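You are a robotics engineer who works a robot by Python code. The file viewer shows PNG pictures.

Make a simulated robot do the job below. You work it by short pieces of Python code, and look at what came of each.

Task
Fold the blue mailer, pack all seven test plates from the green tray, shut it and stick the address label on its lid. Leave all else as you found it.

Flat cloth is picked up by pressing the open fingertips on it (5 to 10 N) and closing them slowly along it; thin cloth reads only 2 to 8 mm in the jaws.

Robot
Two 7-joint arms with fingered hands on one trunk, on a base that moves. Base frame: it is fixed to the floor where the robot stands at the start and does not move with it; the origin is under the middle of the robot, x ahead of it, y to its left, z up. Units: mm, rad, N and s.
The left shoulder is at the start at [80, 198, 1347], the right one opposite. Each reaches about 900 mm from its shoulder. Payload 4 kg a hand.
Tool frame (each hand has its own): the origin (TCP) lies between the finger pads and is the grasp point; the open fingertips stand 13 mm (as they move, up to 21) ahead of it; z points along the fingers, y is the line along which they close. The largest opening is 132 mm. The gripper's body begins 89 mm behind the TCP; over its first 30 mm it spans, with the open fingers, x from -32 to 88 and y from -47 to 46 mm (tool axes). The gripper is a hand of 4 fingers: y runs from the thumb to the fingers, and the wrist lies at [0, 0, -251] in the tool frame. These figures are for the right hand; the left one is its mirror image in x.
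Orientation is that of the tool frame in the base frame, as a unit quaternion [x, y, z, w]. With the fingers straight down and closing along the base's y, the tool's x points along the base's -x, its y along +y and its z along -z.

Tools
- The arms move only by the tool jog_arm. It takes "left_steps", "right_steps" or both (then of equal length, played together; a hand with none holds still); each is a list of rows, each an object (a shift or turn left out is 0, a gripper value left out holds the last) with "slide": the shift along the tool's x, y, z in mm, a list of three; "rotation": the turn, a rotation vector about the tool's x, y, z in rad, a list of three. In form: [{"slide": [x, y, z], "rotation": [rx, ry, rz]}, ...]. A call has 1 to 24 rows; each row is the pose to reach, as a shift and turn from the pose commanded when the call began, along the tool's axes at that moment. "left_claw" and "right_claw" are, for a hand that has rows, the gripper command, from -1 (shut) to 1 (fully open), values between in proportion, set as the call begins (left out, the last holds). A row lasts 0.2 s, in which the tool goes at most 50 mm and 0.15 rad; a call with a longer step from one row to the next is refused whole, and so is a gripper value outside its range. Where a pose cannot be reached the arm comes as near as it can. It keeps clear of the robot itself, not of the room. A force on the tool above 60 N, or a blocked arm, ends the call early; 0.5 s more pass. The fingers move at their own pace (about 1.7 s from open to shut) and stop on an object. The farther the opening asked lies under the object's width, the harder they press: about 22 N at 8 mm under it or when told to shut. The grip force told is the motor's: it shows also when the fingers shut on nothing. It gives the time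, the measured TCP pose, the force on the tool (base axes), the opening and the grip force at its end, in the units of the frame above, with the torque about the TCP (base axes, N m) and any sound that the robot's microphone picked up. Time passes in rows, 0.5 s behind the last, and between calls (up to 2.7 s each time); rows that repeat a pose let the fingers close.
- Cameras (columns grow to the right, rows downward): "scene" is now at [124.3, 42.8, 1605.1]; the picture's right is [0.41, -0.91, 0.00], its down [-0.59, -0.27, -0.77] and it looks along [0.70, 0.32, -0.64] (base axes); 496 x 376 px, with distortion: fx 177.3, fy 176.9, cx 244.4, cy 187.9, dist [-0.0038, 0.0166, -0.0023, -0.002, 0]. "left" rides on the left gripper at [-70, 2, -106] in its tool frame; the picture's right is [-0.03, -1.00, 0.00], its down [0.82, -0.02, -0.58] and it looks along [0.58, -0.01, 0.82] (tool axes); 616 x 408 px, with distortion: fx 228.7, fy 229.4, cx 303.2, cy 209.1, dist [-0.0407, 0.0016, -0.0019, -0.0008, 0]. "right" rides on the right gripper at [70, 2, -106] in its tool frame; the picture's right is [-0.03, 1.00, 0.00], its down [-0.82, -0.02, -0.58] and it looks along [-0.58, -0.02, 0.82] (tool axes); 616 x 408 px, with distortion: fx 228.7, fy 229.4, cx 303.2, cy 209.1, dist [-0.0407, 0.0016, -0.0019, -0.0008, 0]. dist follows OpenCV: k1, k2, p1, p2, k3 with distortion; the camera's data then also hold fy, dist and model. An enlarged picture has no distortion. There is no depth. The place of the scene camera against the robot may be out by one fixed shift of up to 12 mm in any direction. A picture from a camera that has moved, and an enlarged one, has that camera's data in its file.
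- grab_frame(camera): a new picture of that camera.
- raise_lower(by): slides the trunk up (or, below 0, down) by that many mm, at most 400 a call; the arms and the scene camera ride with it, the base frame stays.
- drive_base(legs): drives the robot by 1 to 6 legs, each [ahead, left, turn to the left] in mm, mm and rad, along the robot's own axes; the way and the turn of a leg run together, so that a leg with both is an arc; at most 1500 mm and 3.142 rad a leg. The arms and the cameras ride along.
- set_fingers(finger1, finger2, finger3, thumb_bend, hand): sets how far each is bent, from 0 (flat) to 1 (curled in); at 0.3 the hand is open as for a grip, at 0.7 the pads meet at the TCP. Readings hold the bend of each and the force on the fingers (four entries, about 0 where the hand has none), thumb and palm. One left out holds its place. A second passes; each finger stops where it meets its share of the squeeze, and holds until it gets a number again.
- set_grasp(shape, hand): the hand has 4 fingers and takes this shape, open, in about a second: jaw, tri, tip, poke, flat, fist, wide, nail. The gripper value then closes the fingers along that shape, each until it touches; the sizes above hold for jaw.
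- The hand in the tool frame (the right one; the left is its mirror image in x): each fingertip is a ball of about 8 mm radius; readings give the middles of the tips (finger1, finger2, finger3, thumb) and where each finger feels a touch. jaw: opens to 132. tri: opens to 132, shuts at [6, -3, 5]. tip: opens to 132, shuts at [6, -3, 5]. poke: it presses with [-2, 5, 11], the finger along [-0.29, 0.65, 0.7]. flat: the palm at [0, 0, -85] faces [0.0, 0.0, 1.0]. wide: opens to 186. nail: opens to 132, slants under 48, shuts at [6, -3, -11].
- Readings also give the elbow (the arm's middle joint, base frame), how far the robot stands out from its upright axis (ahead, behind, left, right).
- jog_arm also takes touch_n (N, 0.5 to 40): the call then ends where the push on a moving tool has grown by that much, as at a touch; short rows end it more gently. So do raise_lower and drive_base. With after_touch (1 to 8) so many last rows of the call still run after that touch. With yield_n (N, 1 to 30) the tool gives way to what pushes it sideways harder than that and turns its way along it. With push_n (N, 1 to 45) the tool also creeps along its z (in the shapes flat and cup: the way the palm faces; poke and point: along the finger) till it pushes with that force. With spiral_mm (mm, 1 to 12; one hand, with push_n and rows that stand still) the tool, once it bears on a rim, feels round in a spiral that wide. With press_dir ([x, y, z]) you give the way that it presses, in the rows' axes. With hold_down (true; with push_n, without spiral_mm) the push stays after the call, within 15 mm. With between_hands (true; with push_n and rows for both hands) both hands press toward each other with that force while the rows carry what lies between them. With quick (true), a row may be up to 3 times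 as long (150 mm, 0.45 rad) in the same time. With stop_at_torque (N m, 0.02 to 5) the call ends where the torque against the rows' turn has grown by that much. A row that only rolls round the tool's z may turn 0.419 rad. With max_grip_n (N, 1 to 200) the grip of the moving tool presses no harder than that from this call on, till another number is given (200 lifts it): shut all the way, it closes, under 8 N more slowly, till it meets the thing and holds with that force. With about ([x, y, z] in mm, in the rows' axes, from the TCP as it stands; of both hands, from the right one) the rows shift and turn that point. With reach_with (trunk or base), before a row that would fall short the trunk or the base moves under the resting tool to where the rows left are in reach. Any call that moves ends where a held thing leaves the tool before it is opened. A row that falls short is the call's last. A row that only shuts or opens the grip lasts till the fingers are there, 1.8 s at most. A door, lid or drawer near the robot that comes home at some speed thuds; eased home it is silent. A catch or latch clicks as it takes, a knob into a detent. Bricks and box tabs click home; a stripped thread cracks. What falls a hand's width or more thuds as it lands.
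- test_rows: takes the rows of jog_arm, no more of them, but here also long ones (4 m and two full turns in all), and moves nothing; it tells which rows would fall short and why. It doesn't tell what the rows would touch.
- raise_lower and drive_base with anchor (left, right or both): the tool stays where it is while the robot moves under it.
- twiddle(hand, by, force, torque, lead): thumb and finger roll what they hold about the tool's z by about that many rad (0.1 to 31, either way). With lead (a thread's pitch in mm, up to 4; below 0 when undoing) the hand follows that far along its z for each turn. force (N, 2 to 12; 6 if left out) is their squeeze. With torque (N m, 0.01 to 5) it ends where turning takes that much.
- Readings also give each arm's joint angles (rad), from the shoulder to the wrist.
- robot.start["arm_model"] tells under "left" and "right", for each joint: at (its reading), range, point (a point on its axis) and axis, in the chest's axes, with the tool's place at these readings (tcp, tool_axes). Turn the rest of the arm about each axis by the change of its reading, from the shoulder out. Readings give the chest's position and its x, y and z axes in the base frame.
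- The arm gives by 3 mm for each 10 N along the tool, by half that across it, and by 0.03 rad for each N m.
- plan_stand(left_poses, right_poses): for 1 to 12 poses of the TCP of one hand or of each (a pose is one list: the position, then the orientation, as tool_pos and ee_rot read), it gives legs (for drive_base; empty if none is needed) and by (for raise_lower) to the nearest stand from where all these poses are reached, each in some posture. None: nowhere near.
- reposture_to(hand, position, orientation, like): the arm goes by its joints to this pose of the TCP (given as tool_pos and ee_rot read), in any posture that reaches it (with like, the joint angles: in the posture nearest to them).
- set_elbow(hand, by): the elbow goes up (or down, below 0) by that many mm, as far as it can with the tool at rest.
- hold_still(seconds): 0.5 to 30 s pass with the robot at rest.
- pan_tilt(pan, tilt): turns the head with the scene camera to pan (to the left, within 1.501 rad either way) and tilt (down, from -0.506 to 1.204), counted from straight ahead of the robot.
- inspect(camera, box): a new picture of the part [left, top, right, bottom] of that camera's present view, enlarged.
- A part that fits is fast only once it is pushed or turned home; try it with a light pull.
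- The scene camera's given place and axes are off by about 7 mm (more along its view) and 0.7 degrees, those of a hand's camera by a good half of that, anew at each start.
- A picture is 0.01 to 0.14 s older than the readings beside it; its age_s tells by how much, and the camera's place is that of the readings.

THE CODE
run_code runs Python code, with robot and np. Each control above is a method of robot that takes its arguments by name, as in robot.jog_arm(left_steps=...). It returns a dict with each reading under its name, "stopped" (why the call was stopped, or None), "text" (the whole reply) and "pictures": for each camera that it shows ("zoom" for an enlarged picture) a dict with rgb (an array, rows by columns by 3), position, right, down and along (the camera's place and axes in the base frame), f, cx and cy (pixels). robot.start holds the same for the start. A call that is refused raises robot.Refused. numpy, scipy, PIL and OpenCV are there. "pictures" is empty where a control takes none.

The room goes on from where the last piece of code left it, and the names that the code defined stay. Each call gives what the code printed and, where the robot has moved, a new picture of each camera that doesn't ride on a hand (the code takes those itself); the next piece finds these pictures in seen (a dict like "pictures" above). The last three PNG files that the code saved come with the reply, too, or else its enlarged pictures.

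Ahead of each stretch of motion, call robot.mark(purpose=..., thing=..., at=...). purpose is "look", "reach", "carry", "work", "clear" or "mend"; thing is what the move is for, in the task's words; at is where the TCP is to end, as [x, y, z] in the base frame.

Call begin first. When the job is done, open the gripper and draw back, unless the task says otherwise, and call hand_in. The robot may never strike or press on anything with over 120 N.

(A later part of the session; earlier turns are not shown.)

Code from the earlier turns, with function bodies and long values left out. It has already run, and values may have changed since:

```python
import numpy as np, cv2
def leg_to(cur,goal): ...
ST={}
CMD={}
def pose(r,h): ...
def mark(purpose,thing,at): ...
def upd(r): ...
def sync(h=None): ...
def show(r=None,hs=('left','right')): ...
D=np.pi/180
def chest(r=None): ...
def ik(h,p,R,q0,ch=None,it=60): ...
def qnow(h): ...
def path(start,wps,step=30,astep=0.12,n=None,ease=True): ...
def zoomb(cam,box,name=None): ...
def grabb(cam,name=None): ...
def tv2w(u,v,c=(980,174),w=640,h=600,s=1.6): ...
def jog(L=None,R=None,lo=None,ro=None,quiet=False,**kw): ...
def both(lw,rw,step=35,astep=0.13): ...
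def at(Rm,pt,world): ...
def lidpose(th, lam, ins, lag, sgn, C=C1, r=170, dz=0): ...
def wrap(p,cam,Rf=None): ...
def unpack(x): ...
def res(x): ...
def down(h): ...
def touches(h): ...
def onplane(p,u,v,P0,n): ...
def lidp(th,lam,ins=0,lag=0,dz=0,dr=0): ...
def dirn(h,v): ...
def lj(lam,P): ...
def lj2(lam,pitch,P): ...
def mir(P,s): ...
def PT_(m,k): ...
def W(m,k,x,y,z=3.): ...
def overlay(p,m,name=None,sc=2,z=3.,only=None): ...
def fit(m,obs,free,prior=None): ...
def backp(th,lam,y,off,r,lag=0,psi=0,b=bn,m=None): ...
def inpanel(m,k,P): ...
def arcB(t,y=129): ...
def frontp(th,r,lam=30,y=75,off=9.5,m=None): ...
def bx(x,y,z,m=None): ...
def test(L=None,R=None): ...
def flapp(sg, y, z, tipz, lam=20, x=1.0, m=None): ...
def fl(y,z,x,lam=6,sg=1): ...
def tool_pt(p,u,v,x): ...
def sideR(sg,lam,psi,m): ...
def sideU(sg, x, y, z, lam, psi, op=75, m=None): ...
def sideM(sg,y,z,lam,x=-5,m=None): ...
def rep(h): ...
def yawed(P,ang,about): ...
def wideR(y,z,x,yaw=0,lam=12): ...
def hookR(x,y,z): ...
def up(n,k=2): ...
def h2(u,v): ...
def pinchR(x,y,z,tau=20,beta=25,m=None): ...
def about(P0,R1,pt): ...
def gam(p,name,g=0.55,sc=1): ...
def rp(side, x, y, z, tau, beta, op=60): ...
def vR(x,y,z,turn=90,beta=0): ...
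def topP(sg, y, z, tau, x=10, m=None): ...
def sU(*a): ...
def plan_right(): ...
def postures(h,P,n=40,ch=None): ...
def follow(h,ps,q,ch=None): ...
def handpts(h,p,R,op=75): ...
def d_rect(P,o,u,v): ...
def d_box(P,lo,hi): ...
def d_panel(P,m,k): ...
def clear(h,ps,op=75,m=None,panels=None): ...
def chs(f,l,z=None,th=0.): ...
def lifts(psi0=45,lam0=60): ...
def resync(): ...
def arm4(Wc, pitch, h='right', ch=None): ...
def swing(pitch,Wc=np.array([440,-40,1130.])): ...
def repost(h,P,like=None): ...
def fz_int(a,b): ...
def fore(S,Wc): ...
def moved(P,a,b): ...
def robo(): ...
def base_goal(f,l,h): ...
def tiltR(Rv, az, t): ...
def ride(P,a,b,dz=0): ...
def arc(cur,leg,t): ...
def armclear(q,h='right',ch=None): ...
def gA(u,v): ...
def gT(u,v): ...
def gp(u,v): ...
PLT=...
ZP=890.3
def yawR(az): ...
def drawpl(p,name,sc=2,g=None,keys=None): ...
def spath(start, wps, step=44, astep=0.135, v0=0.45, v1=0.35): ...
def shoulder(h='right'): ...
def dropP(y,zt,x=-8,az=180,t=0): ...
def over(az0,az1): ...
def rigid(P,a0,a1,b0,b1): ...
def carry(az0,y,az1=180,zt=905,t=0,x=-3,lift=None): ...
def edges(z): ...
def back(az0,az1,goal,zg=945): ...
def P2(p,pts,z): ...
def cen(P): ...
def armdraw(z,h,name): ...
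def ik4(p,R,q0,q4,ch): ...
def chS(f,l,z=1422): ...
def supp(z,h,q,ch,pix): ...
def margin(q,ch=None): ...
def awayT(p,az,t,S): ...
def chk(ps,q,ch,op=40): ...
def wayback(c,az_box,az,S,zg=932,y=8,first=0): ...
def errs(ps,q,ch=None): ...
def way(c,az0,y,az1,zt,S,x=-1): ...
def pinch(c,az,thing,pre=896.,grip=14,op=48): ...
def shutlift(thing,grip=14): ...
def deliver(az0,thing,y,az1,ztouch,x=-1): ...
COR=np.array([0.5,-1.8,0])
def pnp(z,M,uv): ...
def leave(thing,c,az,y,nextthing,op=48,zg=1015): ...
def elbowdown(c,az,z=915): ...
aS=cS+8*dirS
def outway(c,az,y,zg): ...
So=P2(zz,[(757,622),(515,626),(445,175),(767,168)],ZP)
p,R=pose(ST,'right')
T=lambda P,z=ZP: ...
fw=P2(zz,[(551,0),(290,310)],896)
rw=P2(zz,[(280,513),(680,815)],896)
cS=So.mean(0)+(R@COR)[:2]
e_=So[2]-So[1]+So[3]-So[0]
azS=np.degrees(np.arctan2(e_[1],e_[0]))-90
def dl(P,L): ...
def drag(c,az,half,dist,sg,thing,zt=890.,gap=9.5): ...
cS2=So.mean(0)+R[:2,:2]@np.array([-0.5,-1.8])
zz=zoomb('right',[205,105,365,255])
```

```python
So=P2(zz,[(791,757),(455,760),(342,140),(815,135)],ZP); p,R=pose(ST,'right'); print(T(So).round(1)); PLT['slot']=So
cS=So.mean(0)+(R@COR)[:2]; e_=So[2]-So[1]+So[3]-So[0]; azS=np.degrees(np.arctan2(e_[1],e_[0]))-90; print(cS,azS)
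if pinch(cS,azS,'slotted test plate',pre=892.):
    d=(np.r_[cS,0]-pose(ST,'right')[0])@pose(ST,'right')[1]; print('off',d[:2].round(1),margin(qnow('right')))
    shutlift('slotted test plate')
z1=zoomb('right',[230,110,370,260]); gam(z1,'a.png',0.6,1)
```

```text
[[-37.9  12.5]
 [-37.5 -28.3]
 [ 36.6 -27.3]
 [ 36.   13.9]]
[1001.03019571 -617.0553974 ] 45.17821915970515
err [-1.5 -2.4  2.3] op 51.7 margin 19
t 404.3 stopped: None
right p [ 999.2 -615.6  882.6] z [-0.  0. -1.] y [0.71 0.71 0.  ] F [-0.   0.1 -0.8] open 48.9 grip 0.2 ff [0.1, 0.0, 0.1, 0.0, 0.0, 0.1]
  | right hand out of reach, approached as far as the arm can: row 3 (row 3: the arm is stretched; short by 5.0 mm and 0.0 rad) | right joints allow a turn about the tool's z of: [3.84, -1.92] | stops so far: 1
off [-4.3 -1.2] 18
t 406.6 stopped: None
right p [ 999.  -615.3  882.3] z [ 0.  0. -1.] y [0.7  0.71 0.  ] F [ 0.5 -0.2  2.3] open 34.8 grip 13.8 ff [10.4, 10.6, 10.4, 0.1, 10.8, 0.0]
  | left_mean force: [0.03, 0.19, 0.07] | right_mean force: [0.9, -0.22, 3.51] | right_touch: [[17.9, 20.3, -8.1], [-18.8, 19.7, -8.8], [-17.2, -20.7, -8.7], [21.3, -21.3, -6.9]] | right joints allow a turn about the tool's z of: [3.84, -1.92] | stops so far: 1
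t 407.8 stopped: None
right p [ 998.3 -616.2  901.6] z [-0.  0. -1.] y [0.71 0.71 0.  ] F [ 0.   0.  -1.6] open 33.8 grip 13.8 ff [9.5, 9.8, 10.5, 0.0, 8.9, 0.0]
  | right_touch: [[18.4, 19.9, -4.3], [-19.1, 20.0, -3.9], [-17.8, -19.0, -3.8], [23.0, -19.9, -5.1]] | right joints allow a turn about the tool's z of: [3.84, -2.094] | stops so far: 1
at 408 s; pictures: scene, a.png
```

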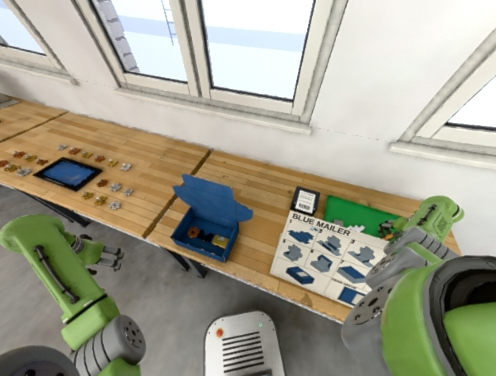

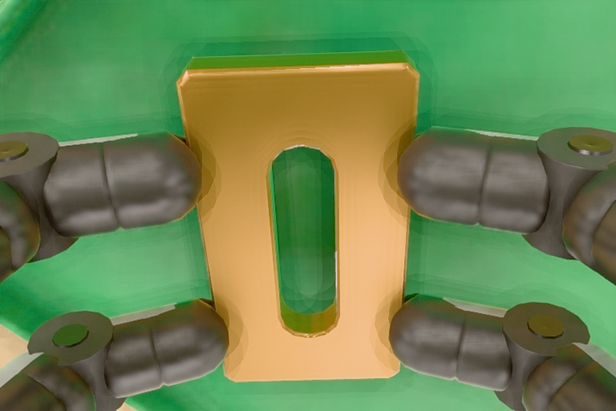

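```python
def way(c,az0,y,az1,zt,S,x=-1):
    a=lambda k: az0+k*(az1-az0); d=bx(x,y,0); d[2]=zt
    c=np.array(c[:2],float); m=np.array([1000,-250.]); u=(c-S[:2])/np.linalg.norm(c-S[:2])
    w=[awayT([*(c+0.04*(m-c)+6*u),975],a(0.05),0,S),
       awayT([*(c+0.55*(m-c)+8*u),1070],a(0.38),0,S),
       awayT([975,-180,1112],a(0.7),5,S),
       awayT([875,-76,1146],a(0.95),14,S),
       awayT([762,-15,1130],a(1),15,S),
       awayT([728,d[1]-46,1072],a(1),6,S),
       awayT([d[0]-1,d[1]-4,990],a(1),0,S),
       awayT([d[0],d[1],zt+45],a(1),0,S),
       awayT(d,a(1),0,S)]
    return w
ok=deliver(azS,'slotted test plate',12,0,893)
r=grabb('right'); gam(r,'a.png',0.6,2)
```

```text
n 30 err 0.1 arm [6, 16, 27, 32, 36, 41, 48, 55, 61, 67, 73, 79, 86, 95] disp 116 {'base': (8, 29), 'bench': (11, 29), 'F': (15, 29), 'B': (17, 29), 'lid': (18, 28), 'tuck': (28, 21), 'sL': (34, 29), 'iL': (34, 29), 'card': (37, 16), 'oL': (38, 29)}
  min [-0.63 -0.73  0.03  0.55  0.57 -2.73 -0.8 ] max [ 1.1   0.84  1.66  1.29  1.19 -1.82  2.01]
not run
at 408 s; pictures: a.png
```

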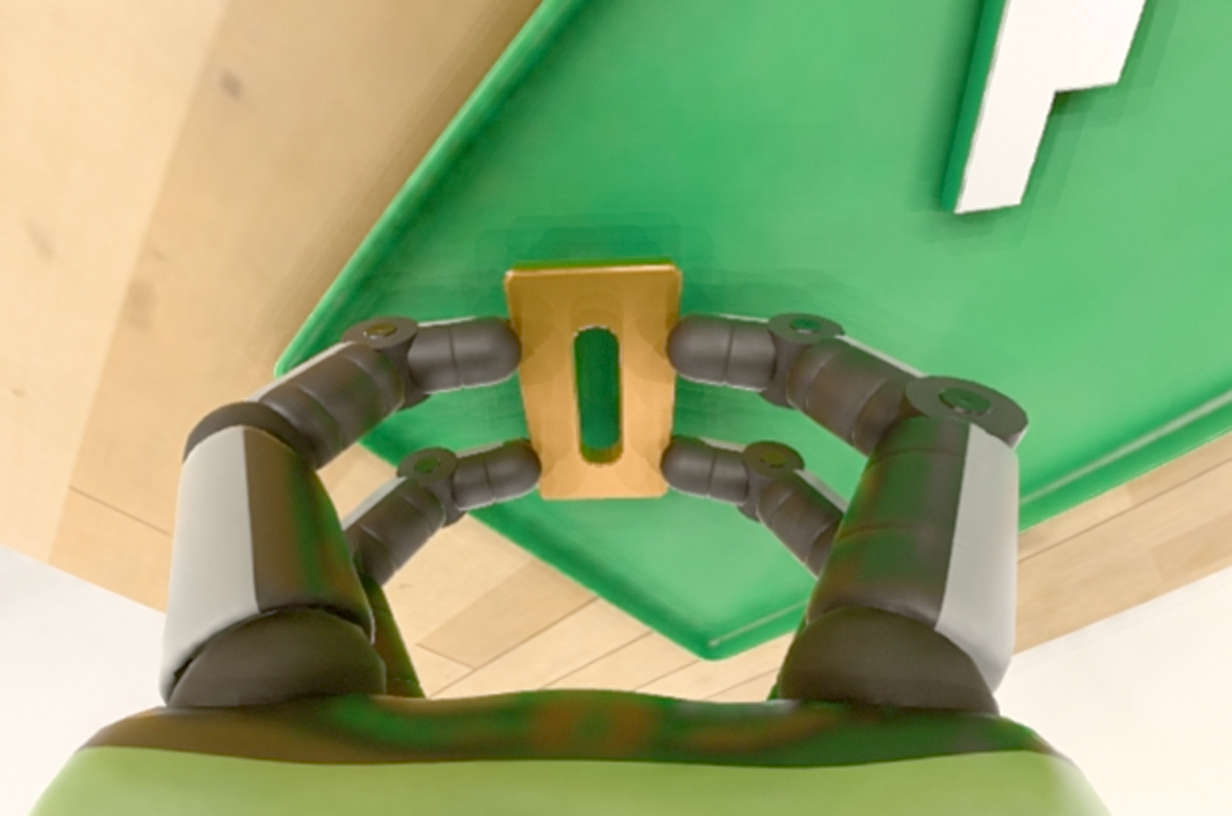

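```python
print(qnow('right'),margin(qnow('right')),chest()[0],shoulder())
def way(c,az0,y,az1,zt,S,x=-1,out=26):
    a=lambda k: az0+k*(az1-az0); d=bx(x,y,0); d[2]=zt
    c=np.array(c[:2],float); m=np.array([1000,-250.]); u=(c-S[:2])/np.linalg.norm(c-S[:2])
    w=[awayT([*(c+0.04*(m-c)+out*u),975],a(0.05),0,S),
       awayT([*(c+0.55*(m-c)+out*u),1070],a(0.38),0,S),
       awayT([978,-180,1112],a(0.7),5,S),
       awayT([875,-76,1146],a(0.95),14,S),
       awayT([762,-15,1130],a(1),15,S),
       awayT([728,d[1]-46,1072],a(1),6,S),
       awayT([d[0]-1,d[1]-4,990],a(1),0,S),
       awayT([d[0],d[1],zt+45],a(1),0,S),
       awayT(d,a(1),0,S)]
    return w
ok=deliver(azS,'slotted test plate',12,0,893)
r=grabb('right'); gam(r,'a.png',0.6,2)
```

```text
[ 1.103  0.906 -0.049  0.553  0.515 -1.693 -0.866] 4 [ 354.76992062 -159.60032401 1424.2       ] [ 519.45710757 -295.32968197 1423.89724535]
n 30 err 0.2 arm [11, 29, 44, 45, 46, 48, 53, 58, 63, 67, 71, 77, 83, 93] disp 117 {'base': (8, 29), 'bench': (11, 29), 'F': (15, 29), 'B': (17, 29), 'lid': (18, 28), 'tuck': (29, 21), 'sL': (34, 29), 'iL': (34, 29), 'card': (36, 16), 'oL': (38, 29)}
  min [-0.63 -0.74  0.    0.55  0.55 -2.69 -0.81] max [ 1.09  0.89  1.66  1.3   1.16 -1.78  2.01]
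every row is in reach
t 416.1 stopped: None
right p [741.3 166.9 901.2] z [ 0. -0. -1.] y [ 1. -0.  0.] F [ 0.6 -0.3 -2.1] open 33.0 grip 14.2 ff [8.9, 9.8, 10.3, 0.1, 8.2, 0.0]
  | right_touch: [[20.0, 19.9, -4.6], [-21.5, 19.4, -4.7], [-22.3, -19.9, -3.6], [24.4, -19.9, -4.0]] | right joints allow a turn about the tool's z of: [1.396, -4.712] | stops so far: 1
err [-8.3  5.1  2.8]
t 417.4 stopped: stopped in row 4 (right hand): the force on the tool changed by as much as was asked; the commanded pose now lies on the row's line, as far along as the tool got
right p [734.8 170.3 892.3] z [ 0. -0. -1.] y [ 1. -0.  0.] F [-0.2 -0.8 -0.3] open 33.0 grip 13.9 ff [9.2, 10.0, 11.0, 0.1, 8.4, 0.0]
  | right_touch: [[18.7, 19.9, -3.6], [-22.0, 19.9, -4.1], [-23.2, -19.9, -4.1], [24.5, -19.8, -4.3]] | right joints allow a turn about the tool's z of: [1.396, -4.712] | stops so far: 1 | stopped in row 4 (right hand): the force on the tool changed by as much as was asked; the commanded pose now lies on the row's line, as far along as the tool got
at 417 s; pictures: scene, a.png
```

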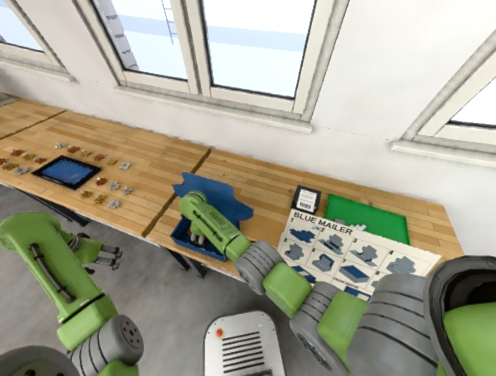

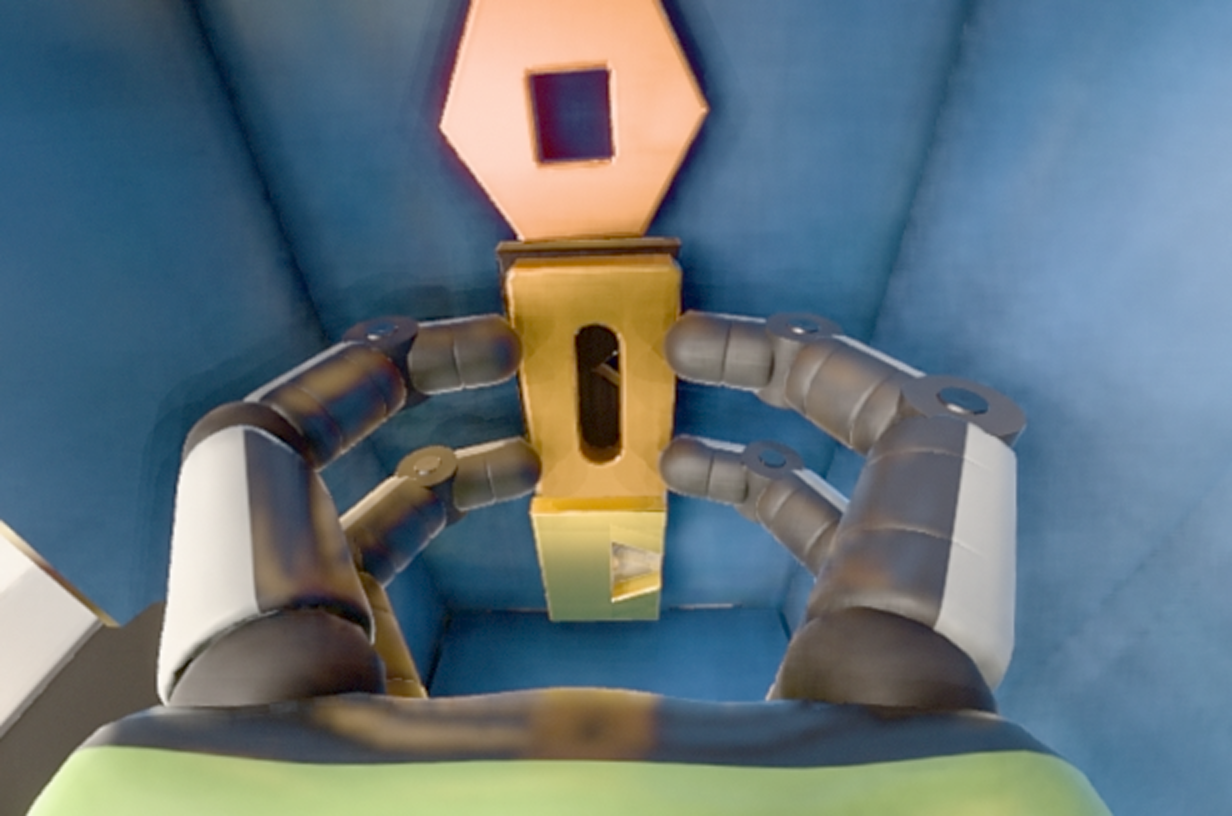

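```python
del PLT['slot']
def way(c,az0,y,az1,zt,S,x=-1,out=26):
    a=lambda k: az0+k*(az1-az0); d=bx(x,y,0); d[2]=zt
    c=np.array(c[:2],float); m=np.array([1000,-250.]); u=(c-S[:2])/np.linalg.norm(c-S[:2])
    tt=lambda p,t0,d0: t0+max(0,d0-np.hypot(p[0]-S[0],p[1]-S[1]))*0.12
    w=[awayT([*(c+0.04*(m-c)+out*u),975],a(0.05),0,S),
       awayT([*(c+0.55*(m-c)+out*u),1070],a(0.38),0,S),
       awayT([978,-180,1112],a(0.7),5,S),
       awayT([875,-76,1146],a(0.95),tt([875,-76],14,415),S),
       awayT([762,-15,1130],a(1),tt([762,-15],15,368),S),
       awayT([728,d[1]-46,1072],a(1),tt([728,d[1]-46],6,400),S),
       awayT([d[0]-1,d[1]-4,990],a(1),0,S),
       awayT([d[0],d[1],zt+45],a(1),0,S),
       awayT(d,a(1),0,S)]
    return w
def shiftstand(thing,Sg,nextthing,at):
    sync('right'); p0,R0=CMD['right']; S=shoulder()
    w=[(p0+np.array([0,0,50.]),R0),(np.r_[p0[:2]+[-1,-3],990],R0),awayT([728,p0[1]-46,1072],0,7,S)]
    ps=[CMD['right']]*2+spath(CMD['right'],w,step=44,v0=0.35,v1=0.5)
    print(clear('right',ps,48))
    mark('clear',thing,ps[-1][0]); jog(R=ps,ro=48)
    if ST['stopped']: return False
    f0,l0,h0=robo(); S=shoulder()
    leg=leg_to(ST['robot x, y, heading'],base_goal(f0+Sg[0]-S[0],l0+Sg[1]-S[1],h0)); print(leg)
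    mark('reach',nextthing,at)
    upd(robot.drive_base(legs=[leg],anchor='right')); sync(); show(); print(robo(),shoulder()); return True
St=PLT['step']; es=(St[6]-St[7])/np.linalg.norm(St[6]-St[7]); ns=np.array([-es[1],es[0]]); cT=St[7]+23.5*es+22*ns; azT=np.degrees(np.arctan2(ns[1],ns[0])); print(cT,azT,((St-St[7])@np.c_[es,ns]).round(1))
b=-28*D; Sg=cT-577*np.array([np.cos(b),np.sin(b)]); print(Sg)
shiftstand('slotted test plate',Sg+[-1,-2],'stepped test plate',[*cT,882])
```

```text
[1008.16897509 -475.05101905] 51.25129223693462 [[-0.3 43.7]
 [22.9 44. ]
 [23.7 30.4]
 [47.3 30.1]
 [47.8 16.4]
 [71.3 15.6]
 [71.9 -0. ]
 [ 0.   0. ]]
[ 498.70821401 -204.16592732]
{'base': (-4, 0, 8), 'bench': (-1, 0, 8), 'B': (15, 0, 14), 'lid': (16, 2, 14), 'F': (17, 1, 2), 'sL': (25, 0, 16), 'iL': (25, 0, 16), 'tuck': (30, 0, 22), 'oL': (30, 1, 16), 'ffL': (41, 0, 16), 'bfL': (41, 1, 16), 'wR': (57, 7, 6), 'wL': (63, 0, 16), 'sR': (76, 0, 18), 'iR': (76, 1, 18)}
t 420.9 stopped: None
right p [ 728.   125.2 1073.3] z [ 0.06  0.11 -0.99] y [ 1.   -0.    0.06] F [-0.4 -0.   0. ] open 48.1 grip 0.0 ff [0.1, 0.0, 0.0, 0.0, 0.0, 0.0]
  | right joints allow a turn about the tool's z of: [1.047, -5.411] | stops so far: 1
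[23.335839875020728, 84.92809570019693, 0.0]
t 423.2 stopped: None
left p [ 457.5  463.7 1037.4] z [ 0. -0. -1.] y [ 0.5  -0.87  0.  ] F [ 0.5 -0.1 -0.1] open 49.8 grip 0.0 ff [0.0, 0.0, 0.1, 0.0, 0.0, 0.1]
right p [ 727.9  124.  1074.4] z [ 0.06  0.11 -0.99] y [ 1.   -0.01  0.06] F [-0.3 -0.3 -0.2] open 48.1 grip 0.1 ff [0.1, 0.0, 0.0, 0.0, 0.1, 0.0]
  | stops so far: 1
(np.float64(332.2598006983594), np.float64(-74.67338776221735), 0.5069999999999999) [ 496.31941176 -206.54620886 1412.31331127]
at 423 s; pictures: scene
```

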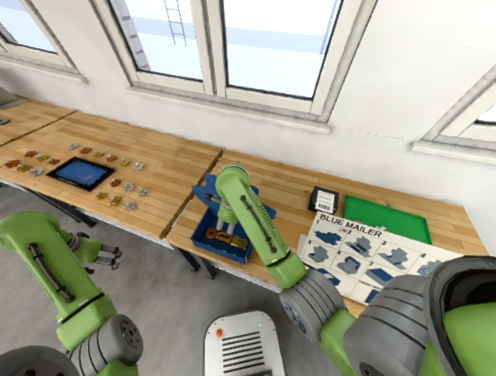

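```python
def goto_tray(c,az,thing,zg=1035):
    w=way(c,az,8,0,897,shoulder())[::-1][4:-1]+[(np.r_[c,zg],yawR(az))]
    ps=spath(CMD['right'],w,step=46,astep=0.135,v0=0.5,v1=0.35)
    e,Q=chk(ps,qnow('right'),None,48); print([margin(q) for q in Q][-8:])
    if e>2 or min(margin(q) for q in Q)<12 or not test(R=ps): return False
    mark('reach',thing,[c[0],c[1],883]); jog(R=ps)
    print(margin(qnow('right')),chest()[0],qnow('right'))
    return not ST['stopped']
if goto_tray(cT,azT,'stepped test plate') and elbowdown(cT,azT,z=912):
    r=grabb('right'); drawpl(r,'a.png'); zz=zoomb('right',[215,85,395,265]); gam(zz,'b.png',1.0,2)
```

```text
n 18 err 0.2 arm [205, 216, 229, 227, 210, 187, 164, 140, 116, 96, 83, 74, 68, 65] disp 105 {'card': (34, 7), 'tuck': (35, 1), 'lid': (39, 2), 'wR': (39, 2)}
  min [-0.42 -0.97  0.28  0.78  0.9  -2.7  -0.48] max [ 0.99  0.74  1.66  1.67  1.16 -2.38  1.89]
[83, 74, 68, 65, 60, 53, 49, 47]
every row is in reach
t 427.9 stopped: None
right p [1010.1 -474.7 1031. ] z [-0.  0. -1.] y [0.63 0.78 0.  ] F [ 0.7 -0.2  0. ] open 48.1 grip 0.1 ff [0.0, 0.1, 0.0, 0.0, 0.1, 0.0]
  | right joints allow a turn about the tool's z of: [3.665, -2.443] | stops so far: 1
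56 [ 333.22336671  -74.01647031 1411.7       ] [ 0.99   0.665  0.51   0.63   0.827 -2.274 -0.55 ]
97 [ 333.97817262  -75.24539994 1433.4       ] [ 0.99   0.637  0.792  0.171  0.644 -1.96  -0.735]
0.1 [87, 68, 49, 34, 29, 25, 23] [ 0.99  0.97  0.02  0.24  0.42 -1.46 -0.95]
t 431.3 stopped: None
right p [1010.8 -473.3  914.2] z [ 0.  0. -1.] y [0.62 0.78 0.  ] F [ 0.   0.  -0.6] open 48.1 grip 0.1 ff [0.0, 0.0, 0.0, 0.0, 0.1, 0.0]
  | right joints allow a turn about the tool's z of: [3.84, -2.094] | stops so far: 1
28 [ 334.59205359  -73.436215   1429.6       ] [ 0.984  0.785  0.326  0.241  0.48  -1.611 -0.894]
at 431 s; pictures: scene, a.png, b.png
```

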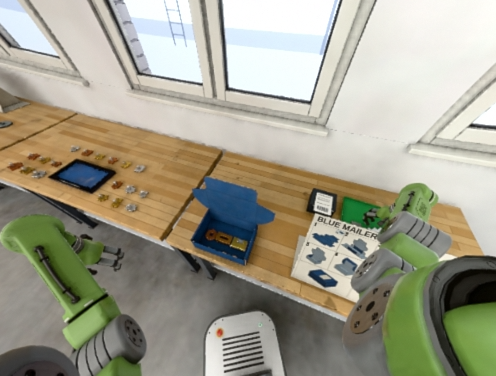

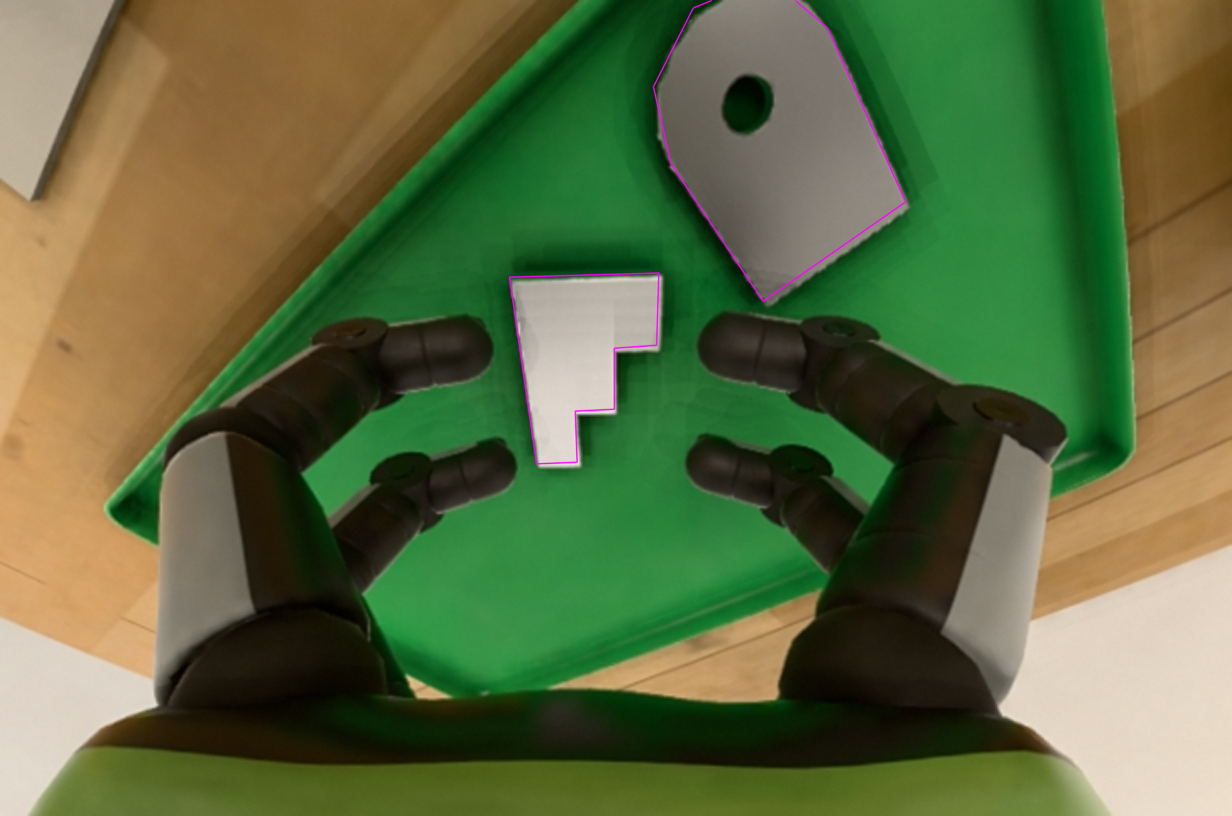

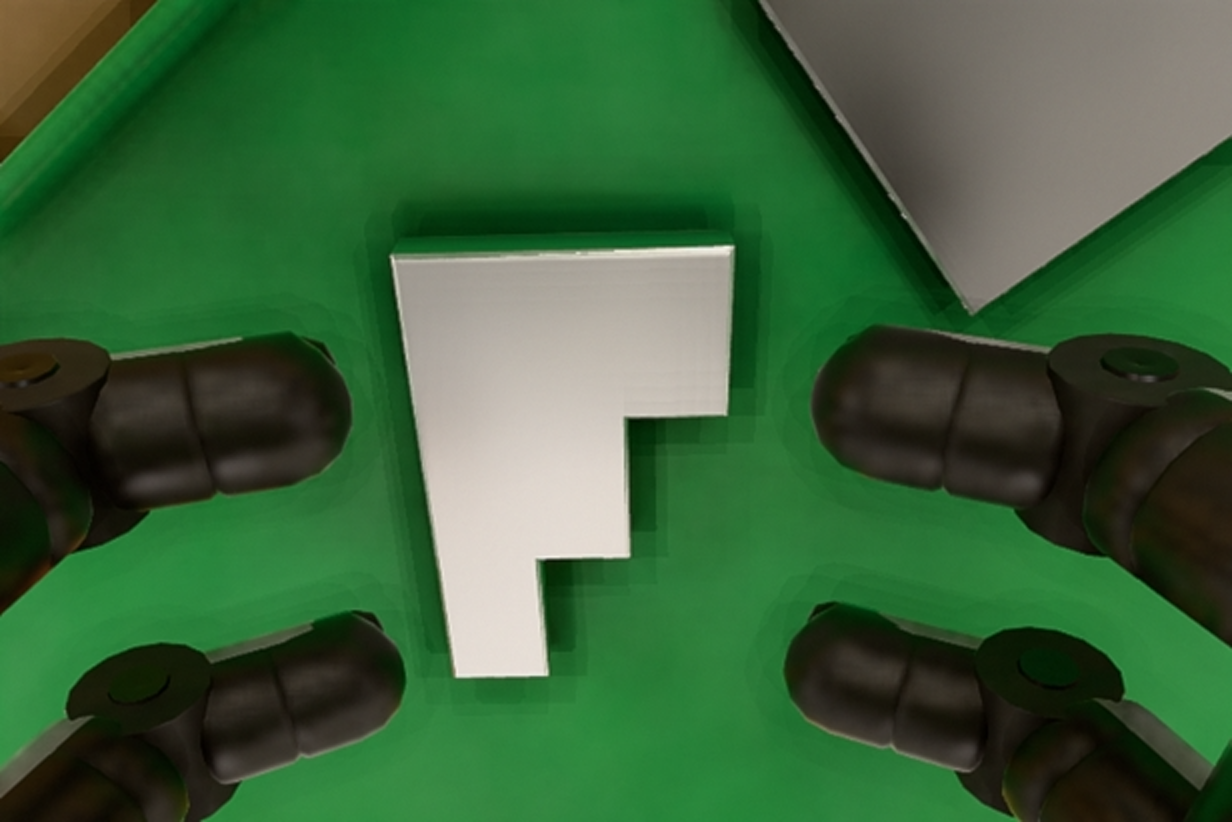

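```python
St=P2(zz,[(735,245),(727,414),(626,418),(630,557),(538,560),(549,676),(454,677),(390,256)],ZP); p,R=pose(ST,'right'); PLT['step']=St
es=(St[6]-St[7])/np.linalg.norm(St[6]-St[7]); ns=np.array([-es[1],es[0]]); print(((St-St[7])@np.c_[es,ns]).round(1))
cT=St[7]+24*es+22*ns+(R@COR)[:2]; azT=np.degrees(np.arctan2(ns[1],ns[0])); print(cT,azT)
if pinch(cT,azT,'stepped test plate',pre=896.):
    d=(np.r_[cT,0]-pose(ST,'right')[0])@pose(ST,'right')[1]; print('off',d[:2].round(1),margin(qnow('right')))
z1=zoomb('right',[225,110,375,270]); gam(z1,'a.png',1.0,2)
```

```text
[[-0.2 44.8]
 [24.1 44.7]
 [24.3 30.3]
 [48.6 30.5]
 [48.8 16. ]
 [73.  16.3]
 [72.8 -0. ]
 [ 0.   0. ]]
[1008.2388547  -476.70736433] 51.62535874727855
err [1.8 0.4 0.1] op 48.1 margin 21
t 434.3 stopped: stopped in row 4 (right hand): the force on the tool changed by as much as was asked; the commanded pose now lies on the row's line, as far along as the tool got
right p [1005.6 -478.5  881.9] z [-0. -0. -1.] y [ 0.62  0.79 -0.  ] F [-0.5  0.2  0.7] open 48.1 grip 0.1 ff [0.3, 0.0, 0.1, 0.1, 0.3, 0.0]
  | right_touch: [[18.0, 28.6, -2.8], -, -, -] | right joints allow a turn about the tool's z of: [4.014, -1.92] | stops so far: 1 | stopped in row 4 (right hand): the force on the tool changed by as much as was asked; the commanded pose now lies on the row's line, as far along as the tool got
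off [-0.8  4.8] 20
at 434 s; pictures: scene, a.png
```

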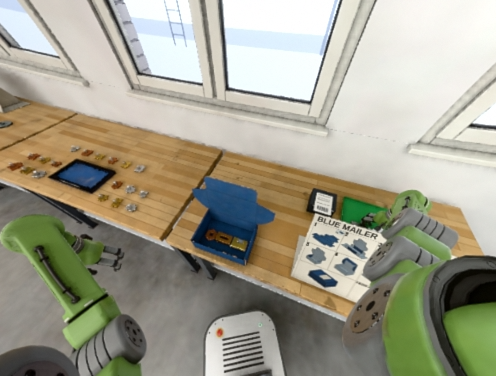

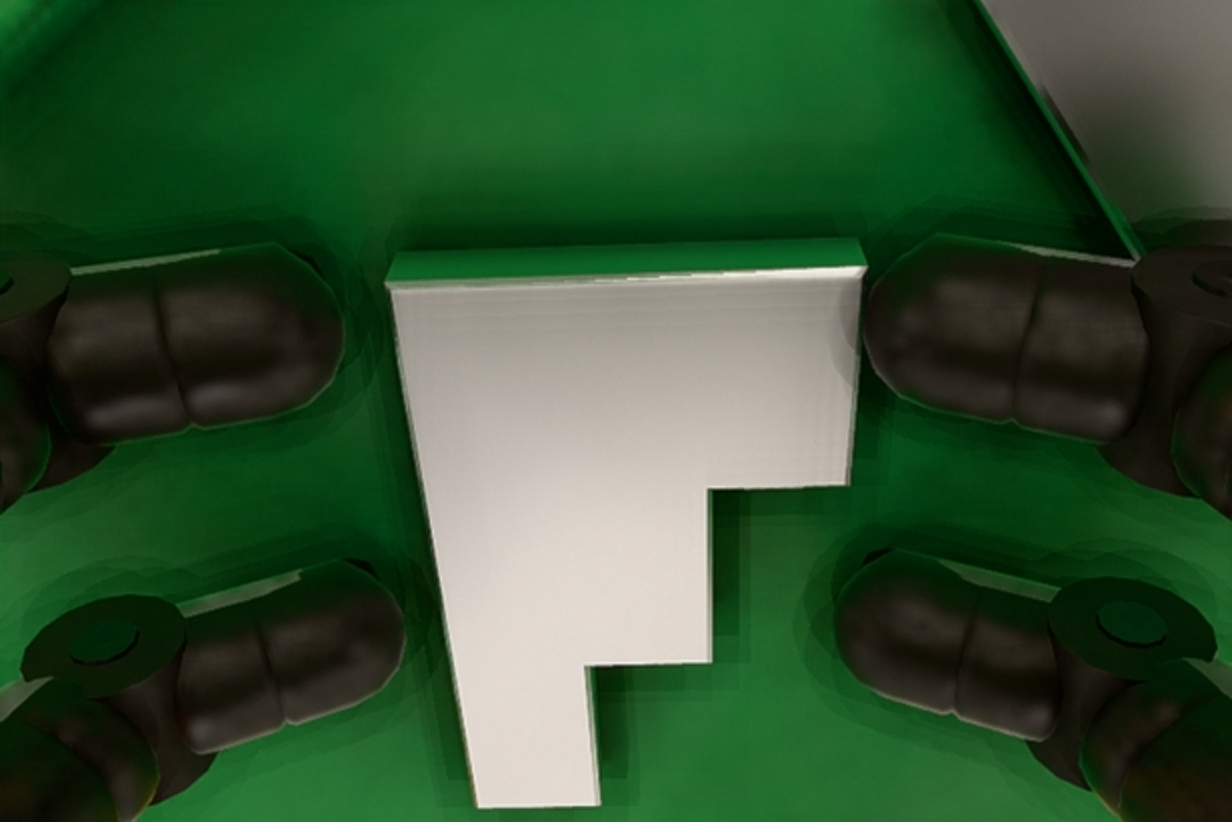

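```python
jog(R=[CMD['right']]*6,ro=0,max_grip_n=14,push_n=3)
print(ST['right_fingertips'],margin(qnow('right')),qnow('right'))
z1=zoomb('right',[225,110,375,270]); gam(z1,'a.png',0.8,2)
```

```text
t 436.1 stopped: None
right p [1006.1 -478.3  881. ] z [-0. -0. -1.] y [ 0.62  0.79 -0.  ] F [-0.1 -0.   2.3] open 33.7 grip 14.4 ff [11.2, 9.0, 9.2, 0.0, 11.3, 0.1]
  | left_mean force: [0.09, 0.39, 0.09] | right_mean force: [-0.45, -0.1, 2.79] | right_touch: [[18.0, 22.8, -11.3], [-19.9, 9.3, -8.5], [-18.0, -19.5, -11.4], [19.2, -21.2, -8.8]] | right joints allow a turn about the tool's z of: [4.014, -1.92] | stops so far: 1
[[18.2, 27.8, -10.9], [-17.9, 16.6, -12.3], [-18.1, -25.2, -12.4], [19.0, -27.0, -10.5]] 19 [ 0.995  1.002 -0.031  0.243  0.414 -1.438 -0.981]
at 436 s; pictures: scene, a.png
```

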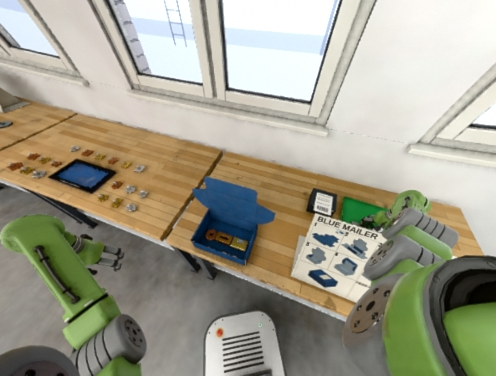

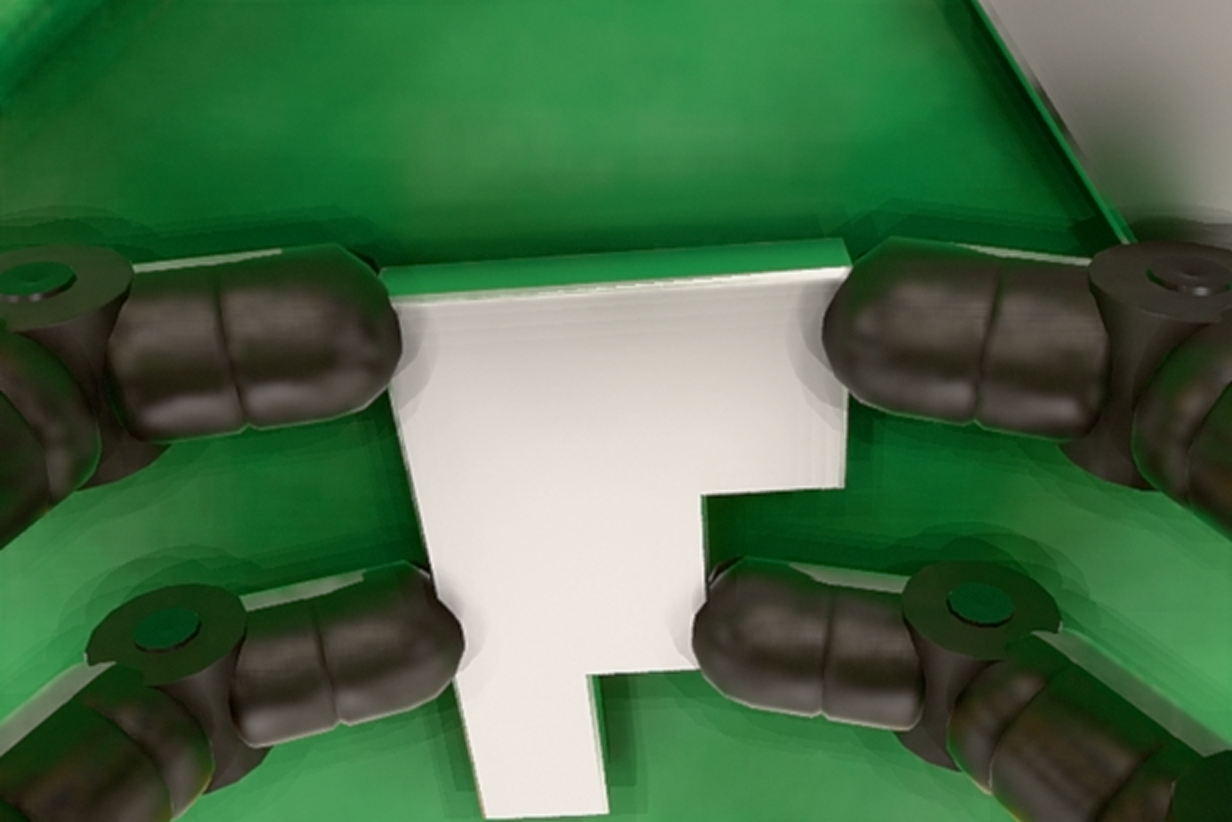

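```python
def lift(thing):
    Rg=CMD['right'][1]; sync('right'); p0=CMD['right'][0]; S=shoulder(); u=np.r_[(p0[:2]-S[:2])/np.linalg.norm(p0[:2]-S[:2]),0]
    mark('carry',thing,p0+np.array([0,0,24.])+8*u)
    jog(R=[(p0+np.array([0,0,dz])+k*u,Rg) for dz,k in ((4,0),(10,1.5),(17,4.5),(24.,8))])
    print(margin(qnow('right')),qnow('right'))
lift('stepped test plate')
z1=zoomb('right',[225,110,375,270]); gam(z1,'a.png',0.8,2)
```

```text
t 438.2 stopped: None
right p [1013.1 -481.3  905.9] z [-0. -0. -1.] y [ 0.62  0.79 -0.  ] F [-0.1 -0.2  0.4] open 31.5 grip 14.0 ff [11.8, 10.4, 10.2, 0.0, 10.1, 0.0]
  | right_touch: [[15.2, 22.7, -4.3], [-20.6, 11.1, -6.4], [-16.7, -18.6, -8.2], [18.5, -20.7, -5.9]] | right joints allow a turn about the tool's z of: [4.014, -2.094] | stops so far: 1
26 [ 0.995  0.939  0.056  0.321  0.461 -1.566 -0.932]
at 438 s; pictures: scene, a.png
```

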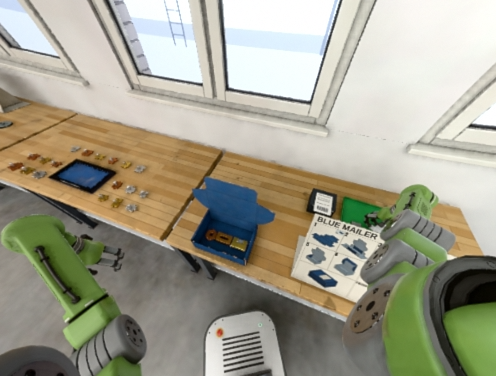

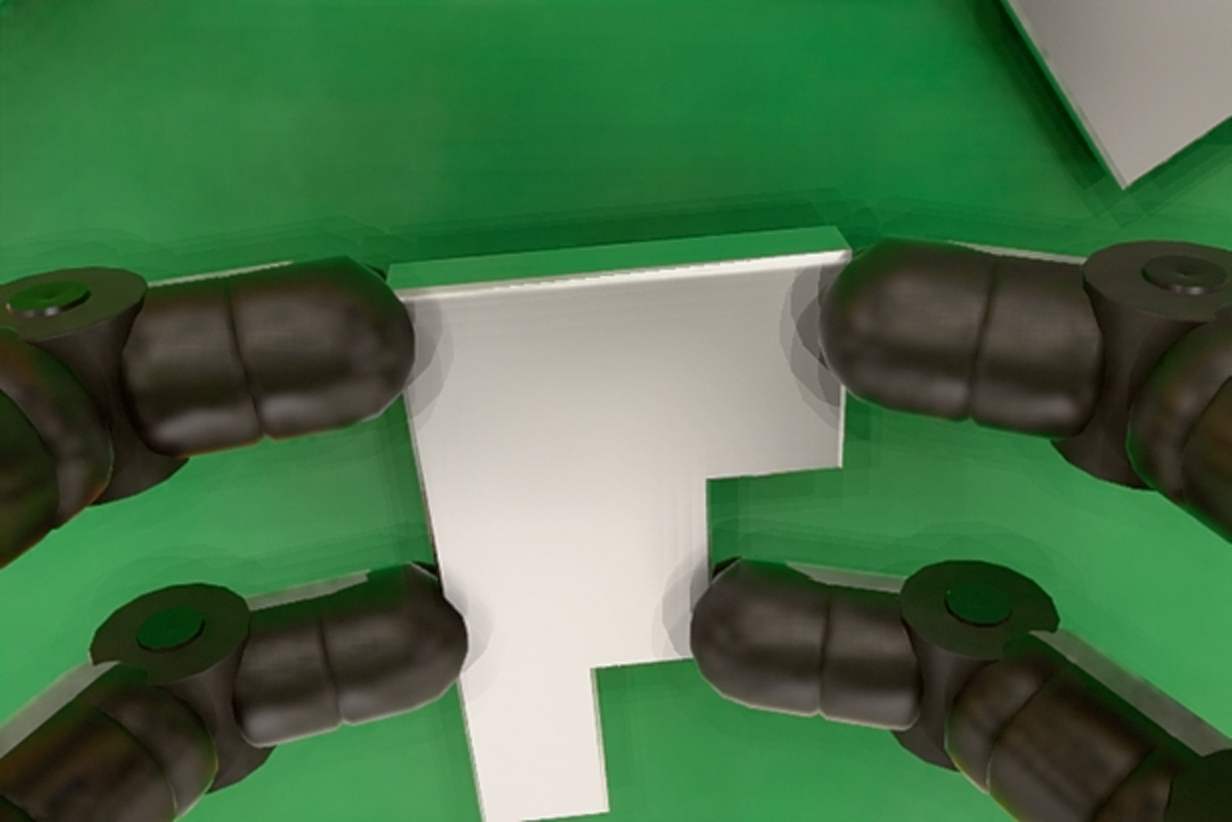

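```python
ok=deliver(azT,'stepped test plate',18,0,900)
r=grabb('right'); gam(r,'a.png',0.6,2)
```

```text
n 27 err 0.2 arm [40, 62, 80, 89, 98, 106, 113, 117, 122, 129, 138, 135, 145, 159] disp 108 {'base': (15, 26), 'F': (15, 26), 'B': (17, 26), 'lid': (17, 26), 'bench': (18, 26), 'tuck': (33, 26), 'card': (36, 13), 'sL': (37, 26), 'iL': (37, 26)}
  min [-0.52 -1.02  0.05  0.21  0.47 -2.5  -0.9 ] max [ 0.99  1.    1.66  1.63  1.   -1.59  1.87]
every row is in reach
t 446.1 stopped: None
right p [733.6 178.4 910.9] z [ 0.  0. -1.] y [ 1. -0.  0.] F [-0.9  0.5 -0.7] open 30.0 grip 14.4 ff [11.2, 8.5, 10.1, 0.0, 10.0, 0.0]
  | right_touch: [[21.2, 22.6, -3.7], [-22.9, 10.5, -3.4], [-18.2, -20.3, -3.4], [20.4, -20.8, -3.9]] | right joints allow a turn about the tool's z of: [1.396, -4.887] | stops so far: 1
err [-0.6 -0.4  0.1]
t 447.3 stopped: stopped in row 4 (right hand): the force on the tool changed by as much as was asked; the commanded pose now lies on the row's line, as far along as the tool got
right p [733.6 180.  901.4] z [ 0.  0. -1.] y [ 1. -0.  0.] F [-0.6 -0.7  0.2] open 30.1 grip 14.0 ff [12.7, 7.7, 10.2, 0.1, 9.5, 0.0]
  | right_touch: [[21.7, 23.8, -4.1], [-22.8, 9.9, -3.6], [-17.8, -19.8, -3.9], [21.5, -21.1, -3.8]] | right joints allow a turn about the tool's z of: [1.396, -4.887] | stops so far: 1 | stopped in row 4 (right hand): the force on the tool changed by as much as was asked; the commanded pose now lies on the row's line, as far along as the tool got
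at 447 s; pictures: scene, a.png
```

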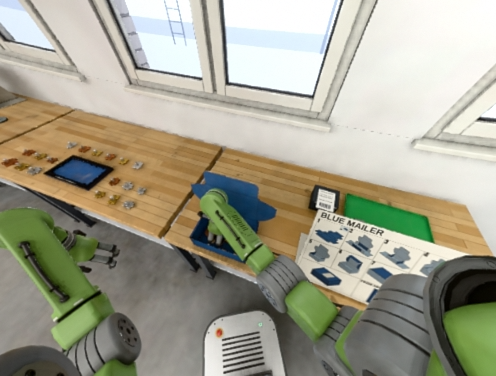

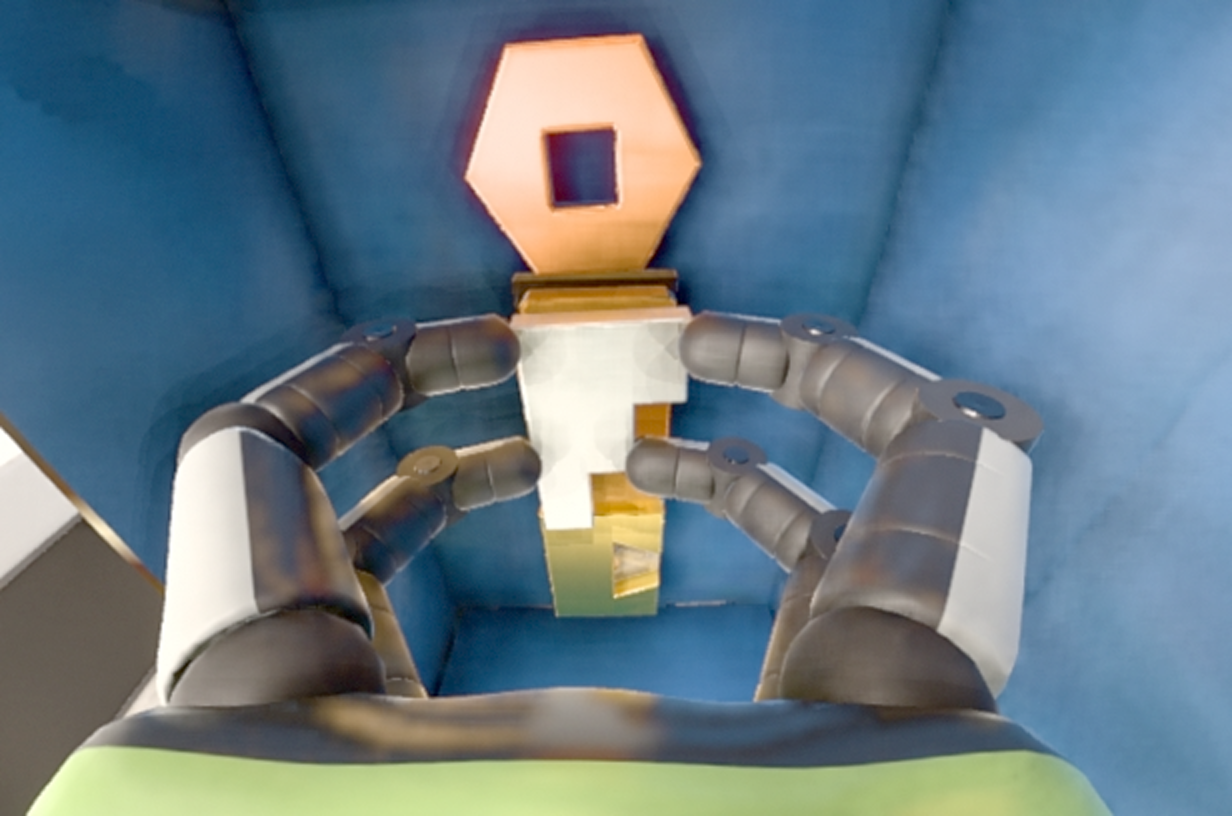

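```python
del PLT['step']
cD=np.array([1005,-402.]); b=-28*D; Sg=cD-577*np.array([np.cos(b),np.sin(b)]); print(Sg)
if shiftstand('stepped test plate',Sg+[-1,-2],'round-ended steel test plate',[*cD,882]):
    if goto_tray(cD,90,'round-ended steel test plate') and elbowdown(cD,90,z=912):
        r=grabb('right'); drawpl(r,'a.png'); zz=zoomb('right',[215,85,395,265]); gam(zz,'b.png',0.8,2)
```

```text
[ 495.53923892 -131.11490827]
{'base': (5, 0, 0), 'bench': (8, 0, 0), 'F': (16, 1, 2), 'B': (17, 1, 6), 'lid': (17, 2, 6), 'sL': (27, 0, 16), 'iL': (28, 1, 16), 'oL': (31, 0, 16), 'tuck': (33, 6, 14), 'ffL': (43, 0, 16), 'bfL': (44, 1, 16), 'wL': (63, 1, 16), 'wR': (65, 7, 6)}
t 450.2 stopped: None
right p [ 727.9  135.4 1075.1] z [ 0.07  0.1  -0.99] y [1.   0.   0.07] F [-0.6 -0.2  0.6] open 48.8 grip 0.0 ff [0.0, 0.1, 0.0, 0.0, 0.0, 0.0]
  | right joints allow a turn about the tool's z of: [1.047, -5.236] | stops so far: 1
[34.5736178088435, 67.25409777836809, 0.0]
t 452.6 stopped: None
left p [ 455.5  539.1 1041.4] z [-0.  0. -1.] y [ 0.5  -0.87 -0.  ] F [ 0.5 -0.4 -0.3] open 49.8 grip 0.1 ff [0.0, 0.0, 0.0, 0.1, 0.0, 0.0]
right p [ 727.   133.8 1073.9] z [ 0.07  0.1  -0.99] y [1.   0.   0.07] F [-0.3 -0.3  0.3] open 48.8 grip 0.0 ff [0.1, 0.1, 0.1, 0.0, 0.0, 0.0]
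  | stops so far: 1
(np.float64(328.1982906839755), np.float64(2.7389764724645755), 0.5089999999999999) [ 493.16303765 -133.62719069 1400.61010604]
n 20 err 0.2 arm [220, 237, 249, 245, 228, 202, 175, 147, 119, 95, 78, 65, 57, 54] disp 91 {'card': (31, 7), 'tuck': (37, 2)}
  min [-0.31 -1.03  0.02  0.84  0.98 -2.86 -1.06] max [ 0.99  0.89  1.66  1.94  1.3  -2.49  1.87]
[57, 54, 52, 50, 47, 43, 37, 34]
right hand would fall short: row 5, 6, 7, 8, 9, 10, 11, 12, 13, 14, 15, 16, 17, 18, 19, 20 (row 5: the arm would meet the robot's body; short by 28.0 mm and 0.017 rad; another posture of the arm reaches the last pose; with reach_with the robot looks for a place from which the rows are in reach)
at 453 s; pictures: scene
```

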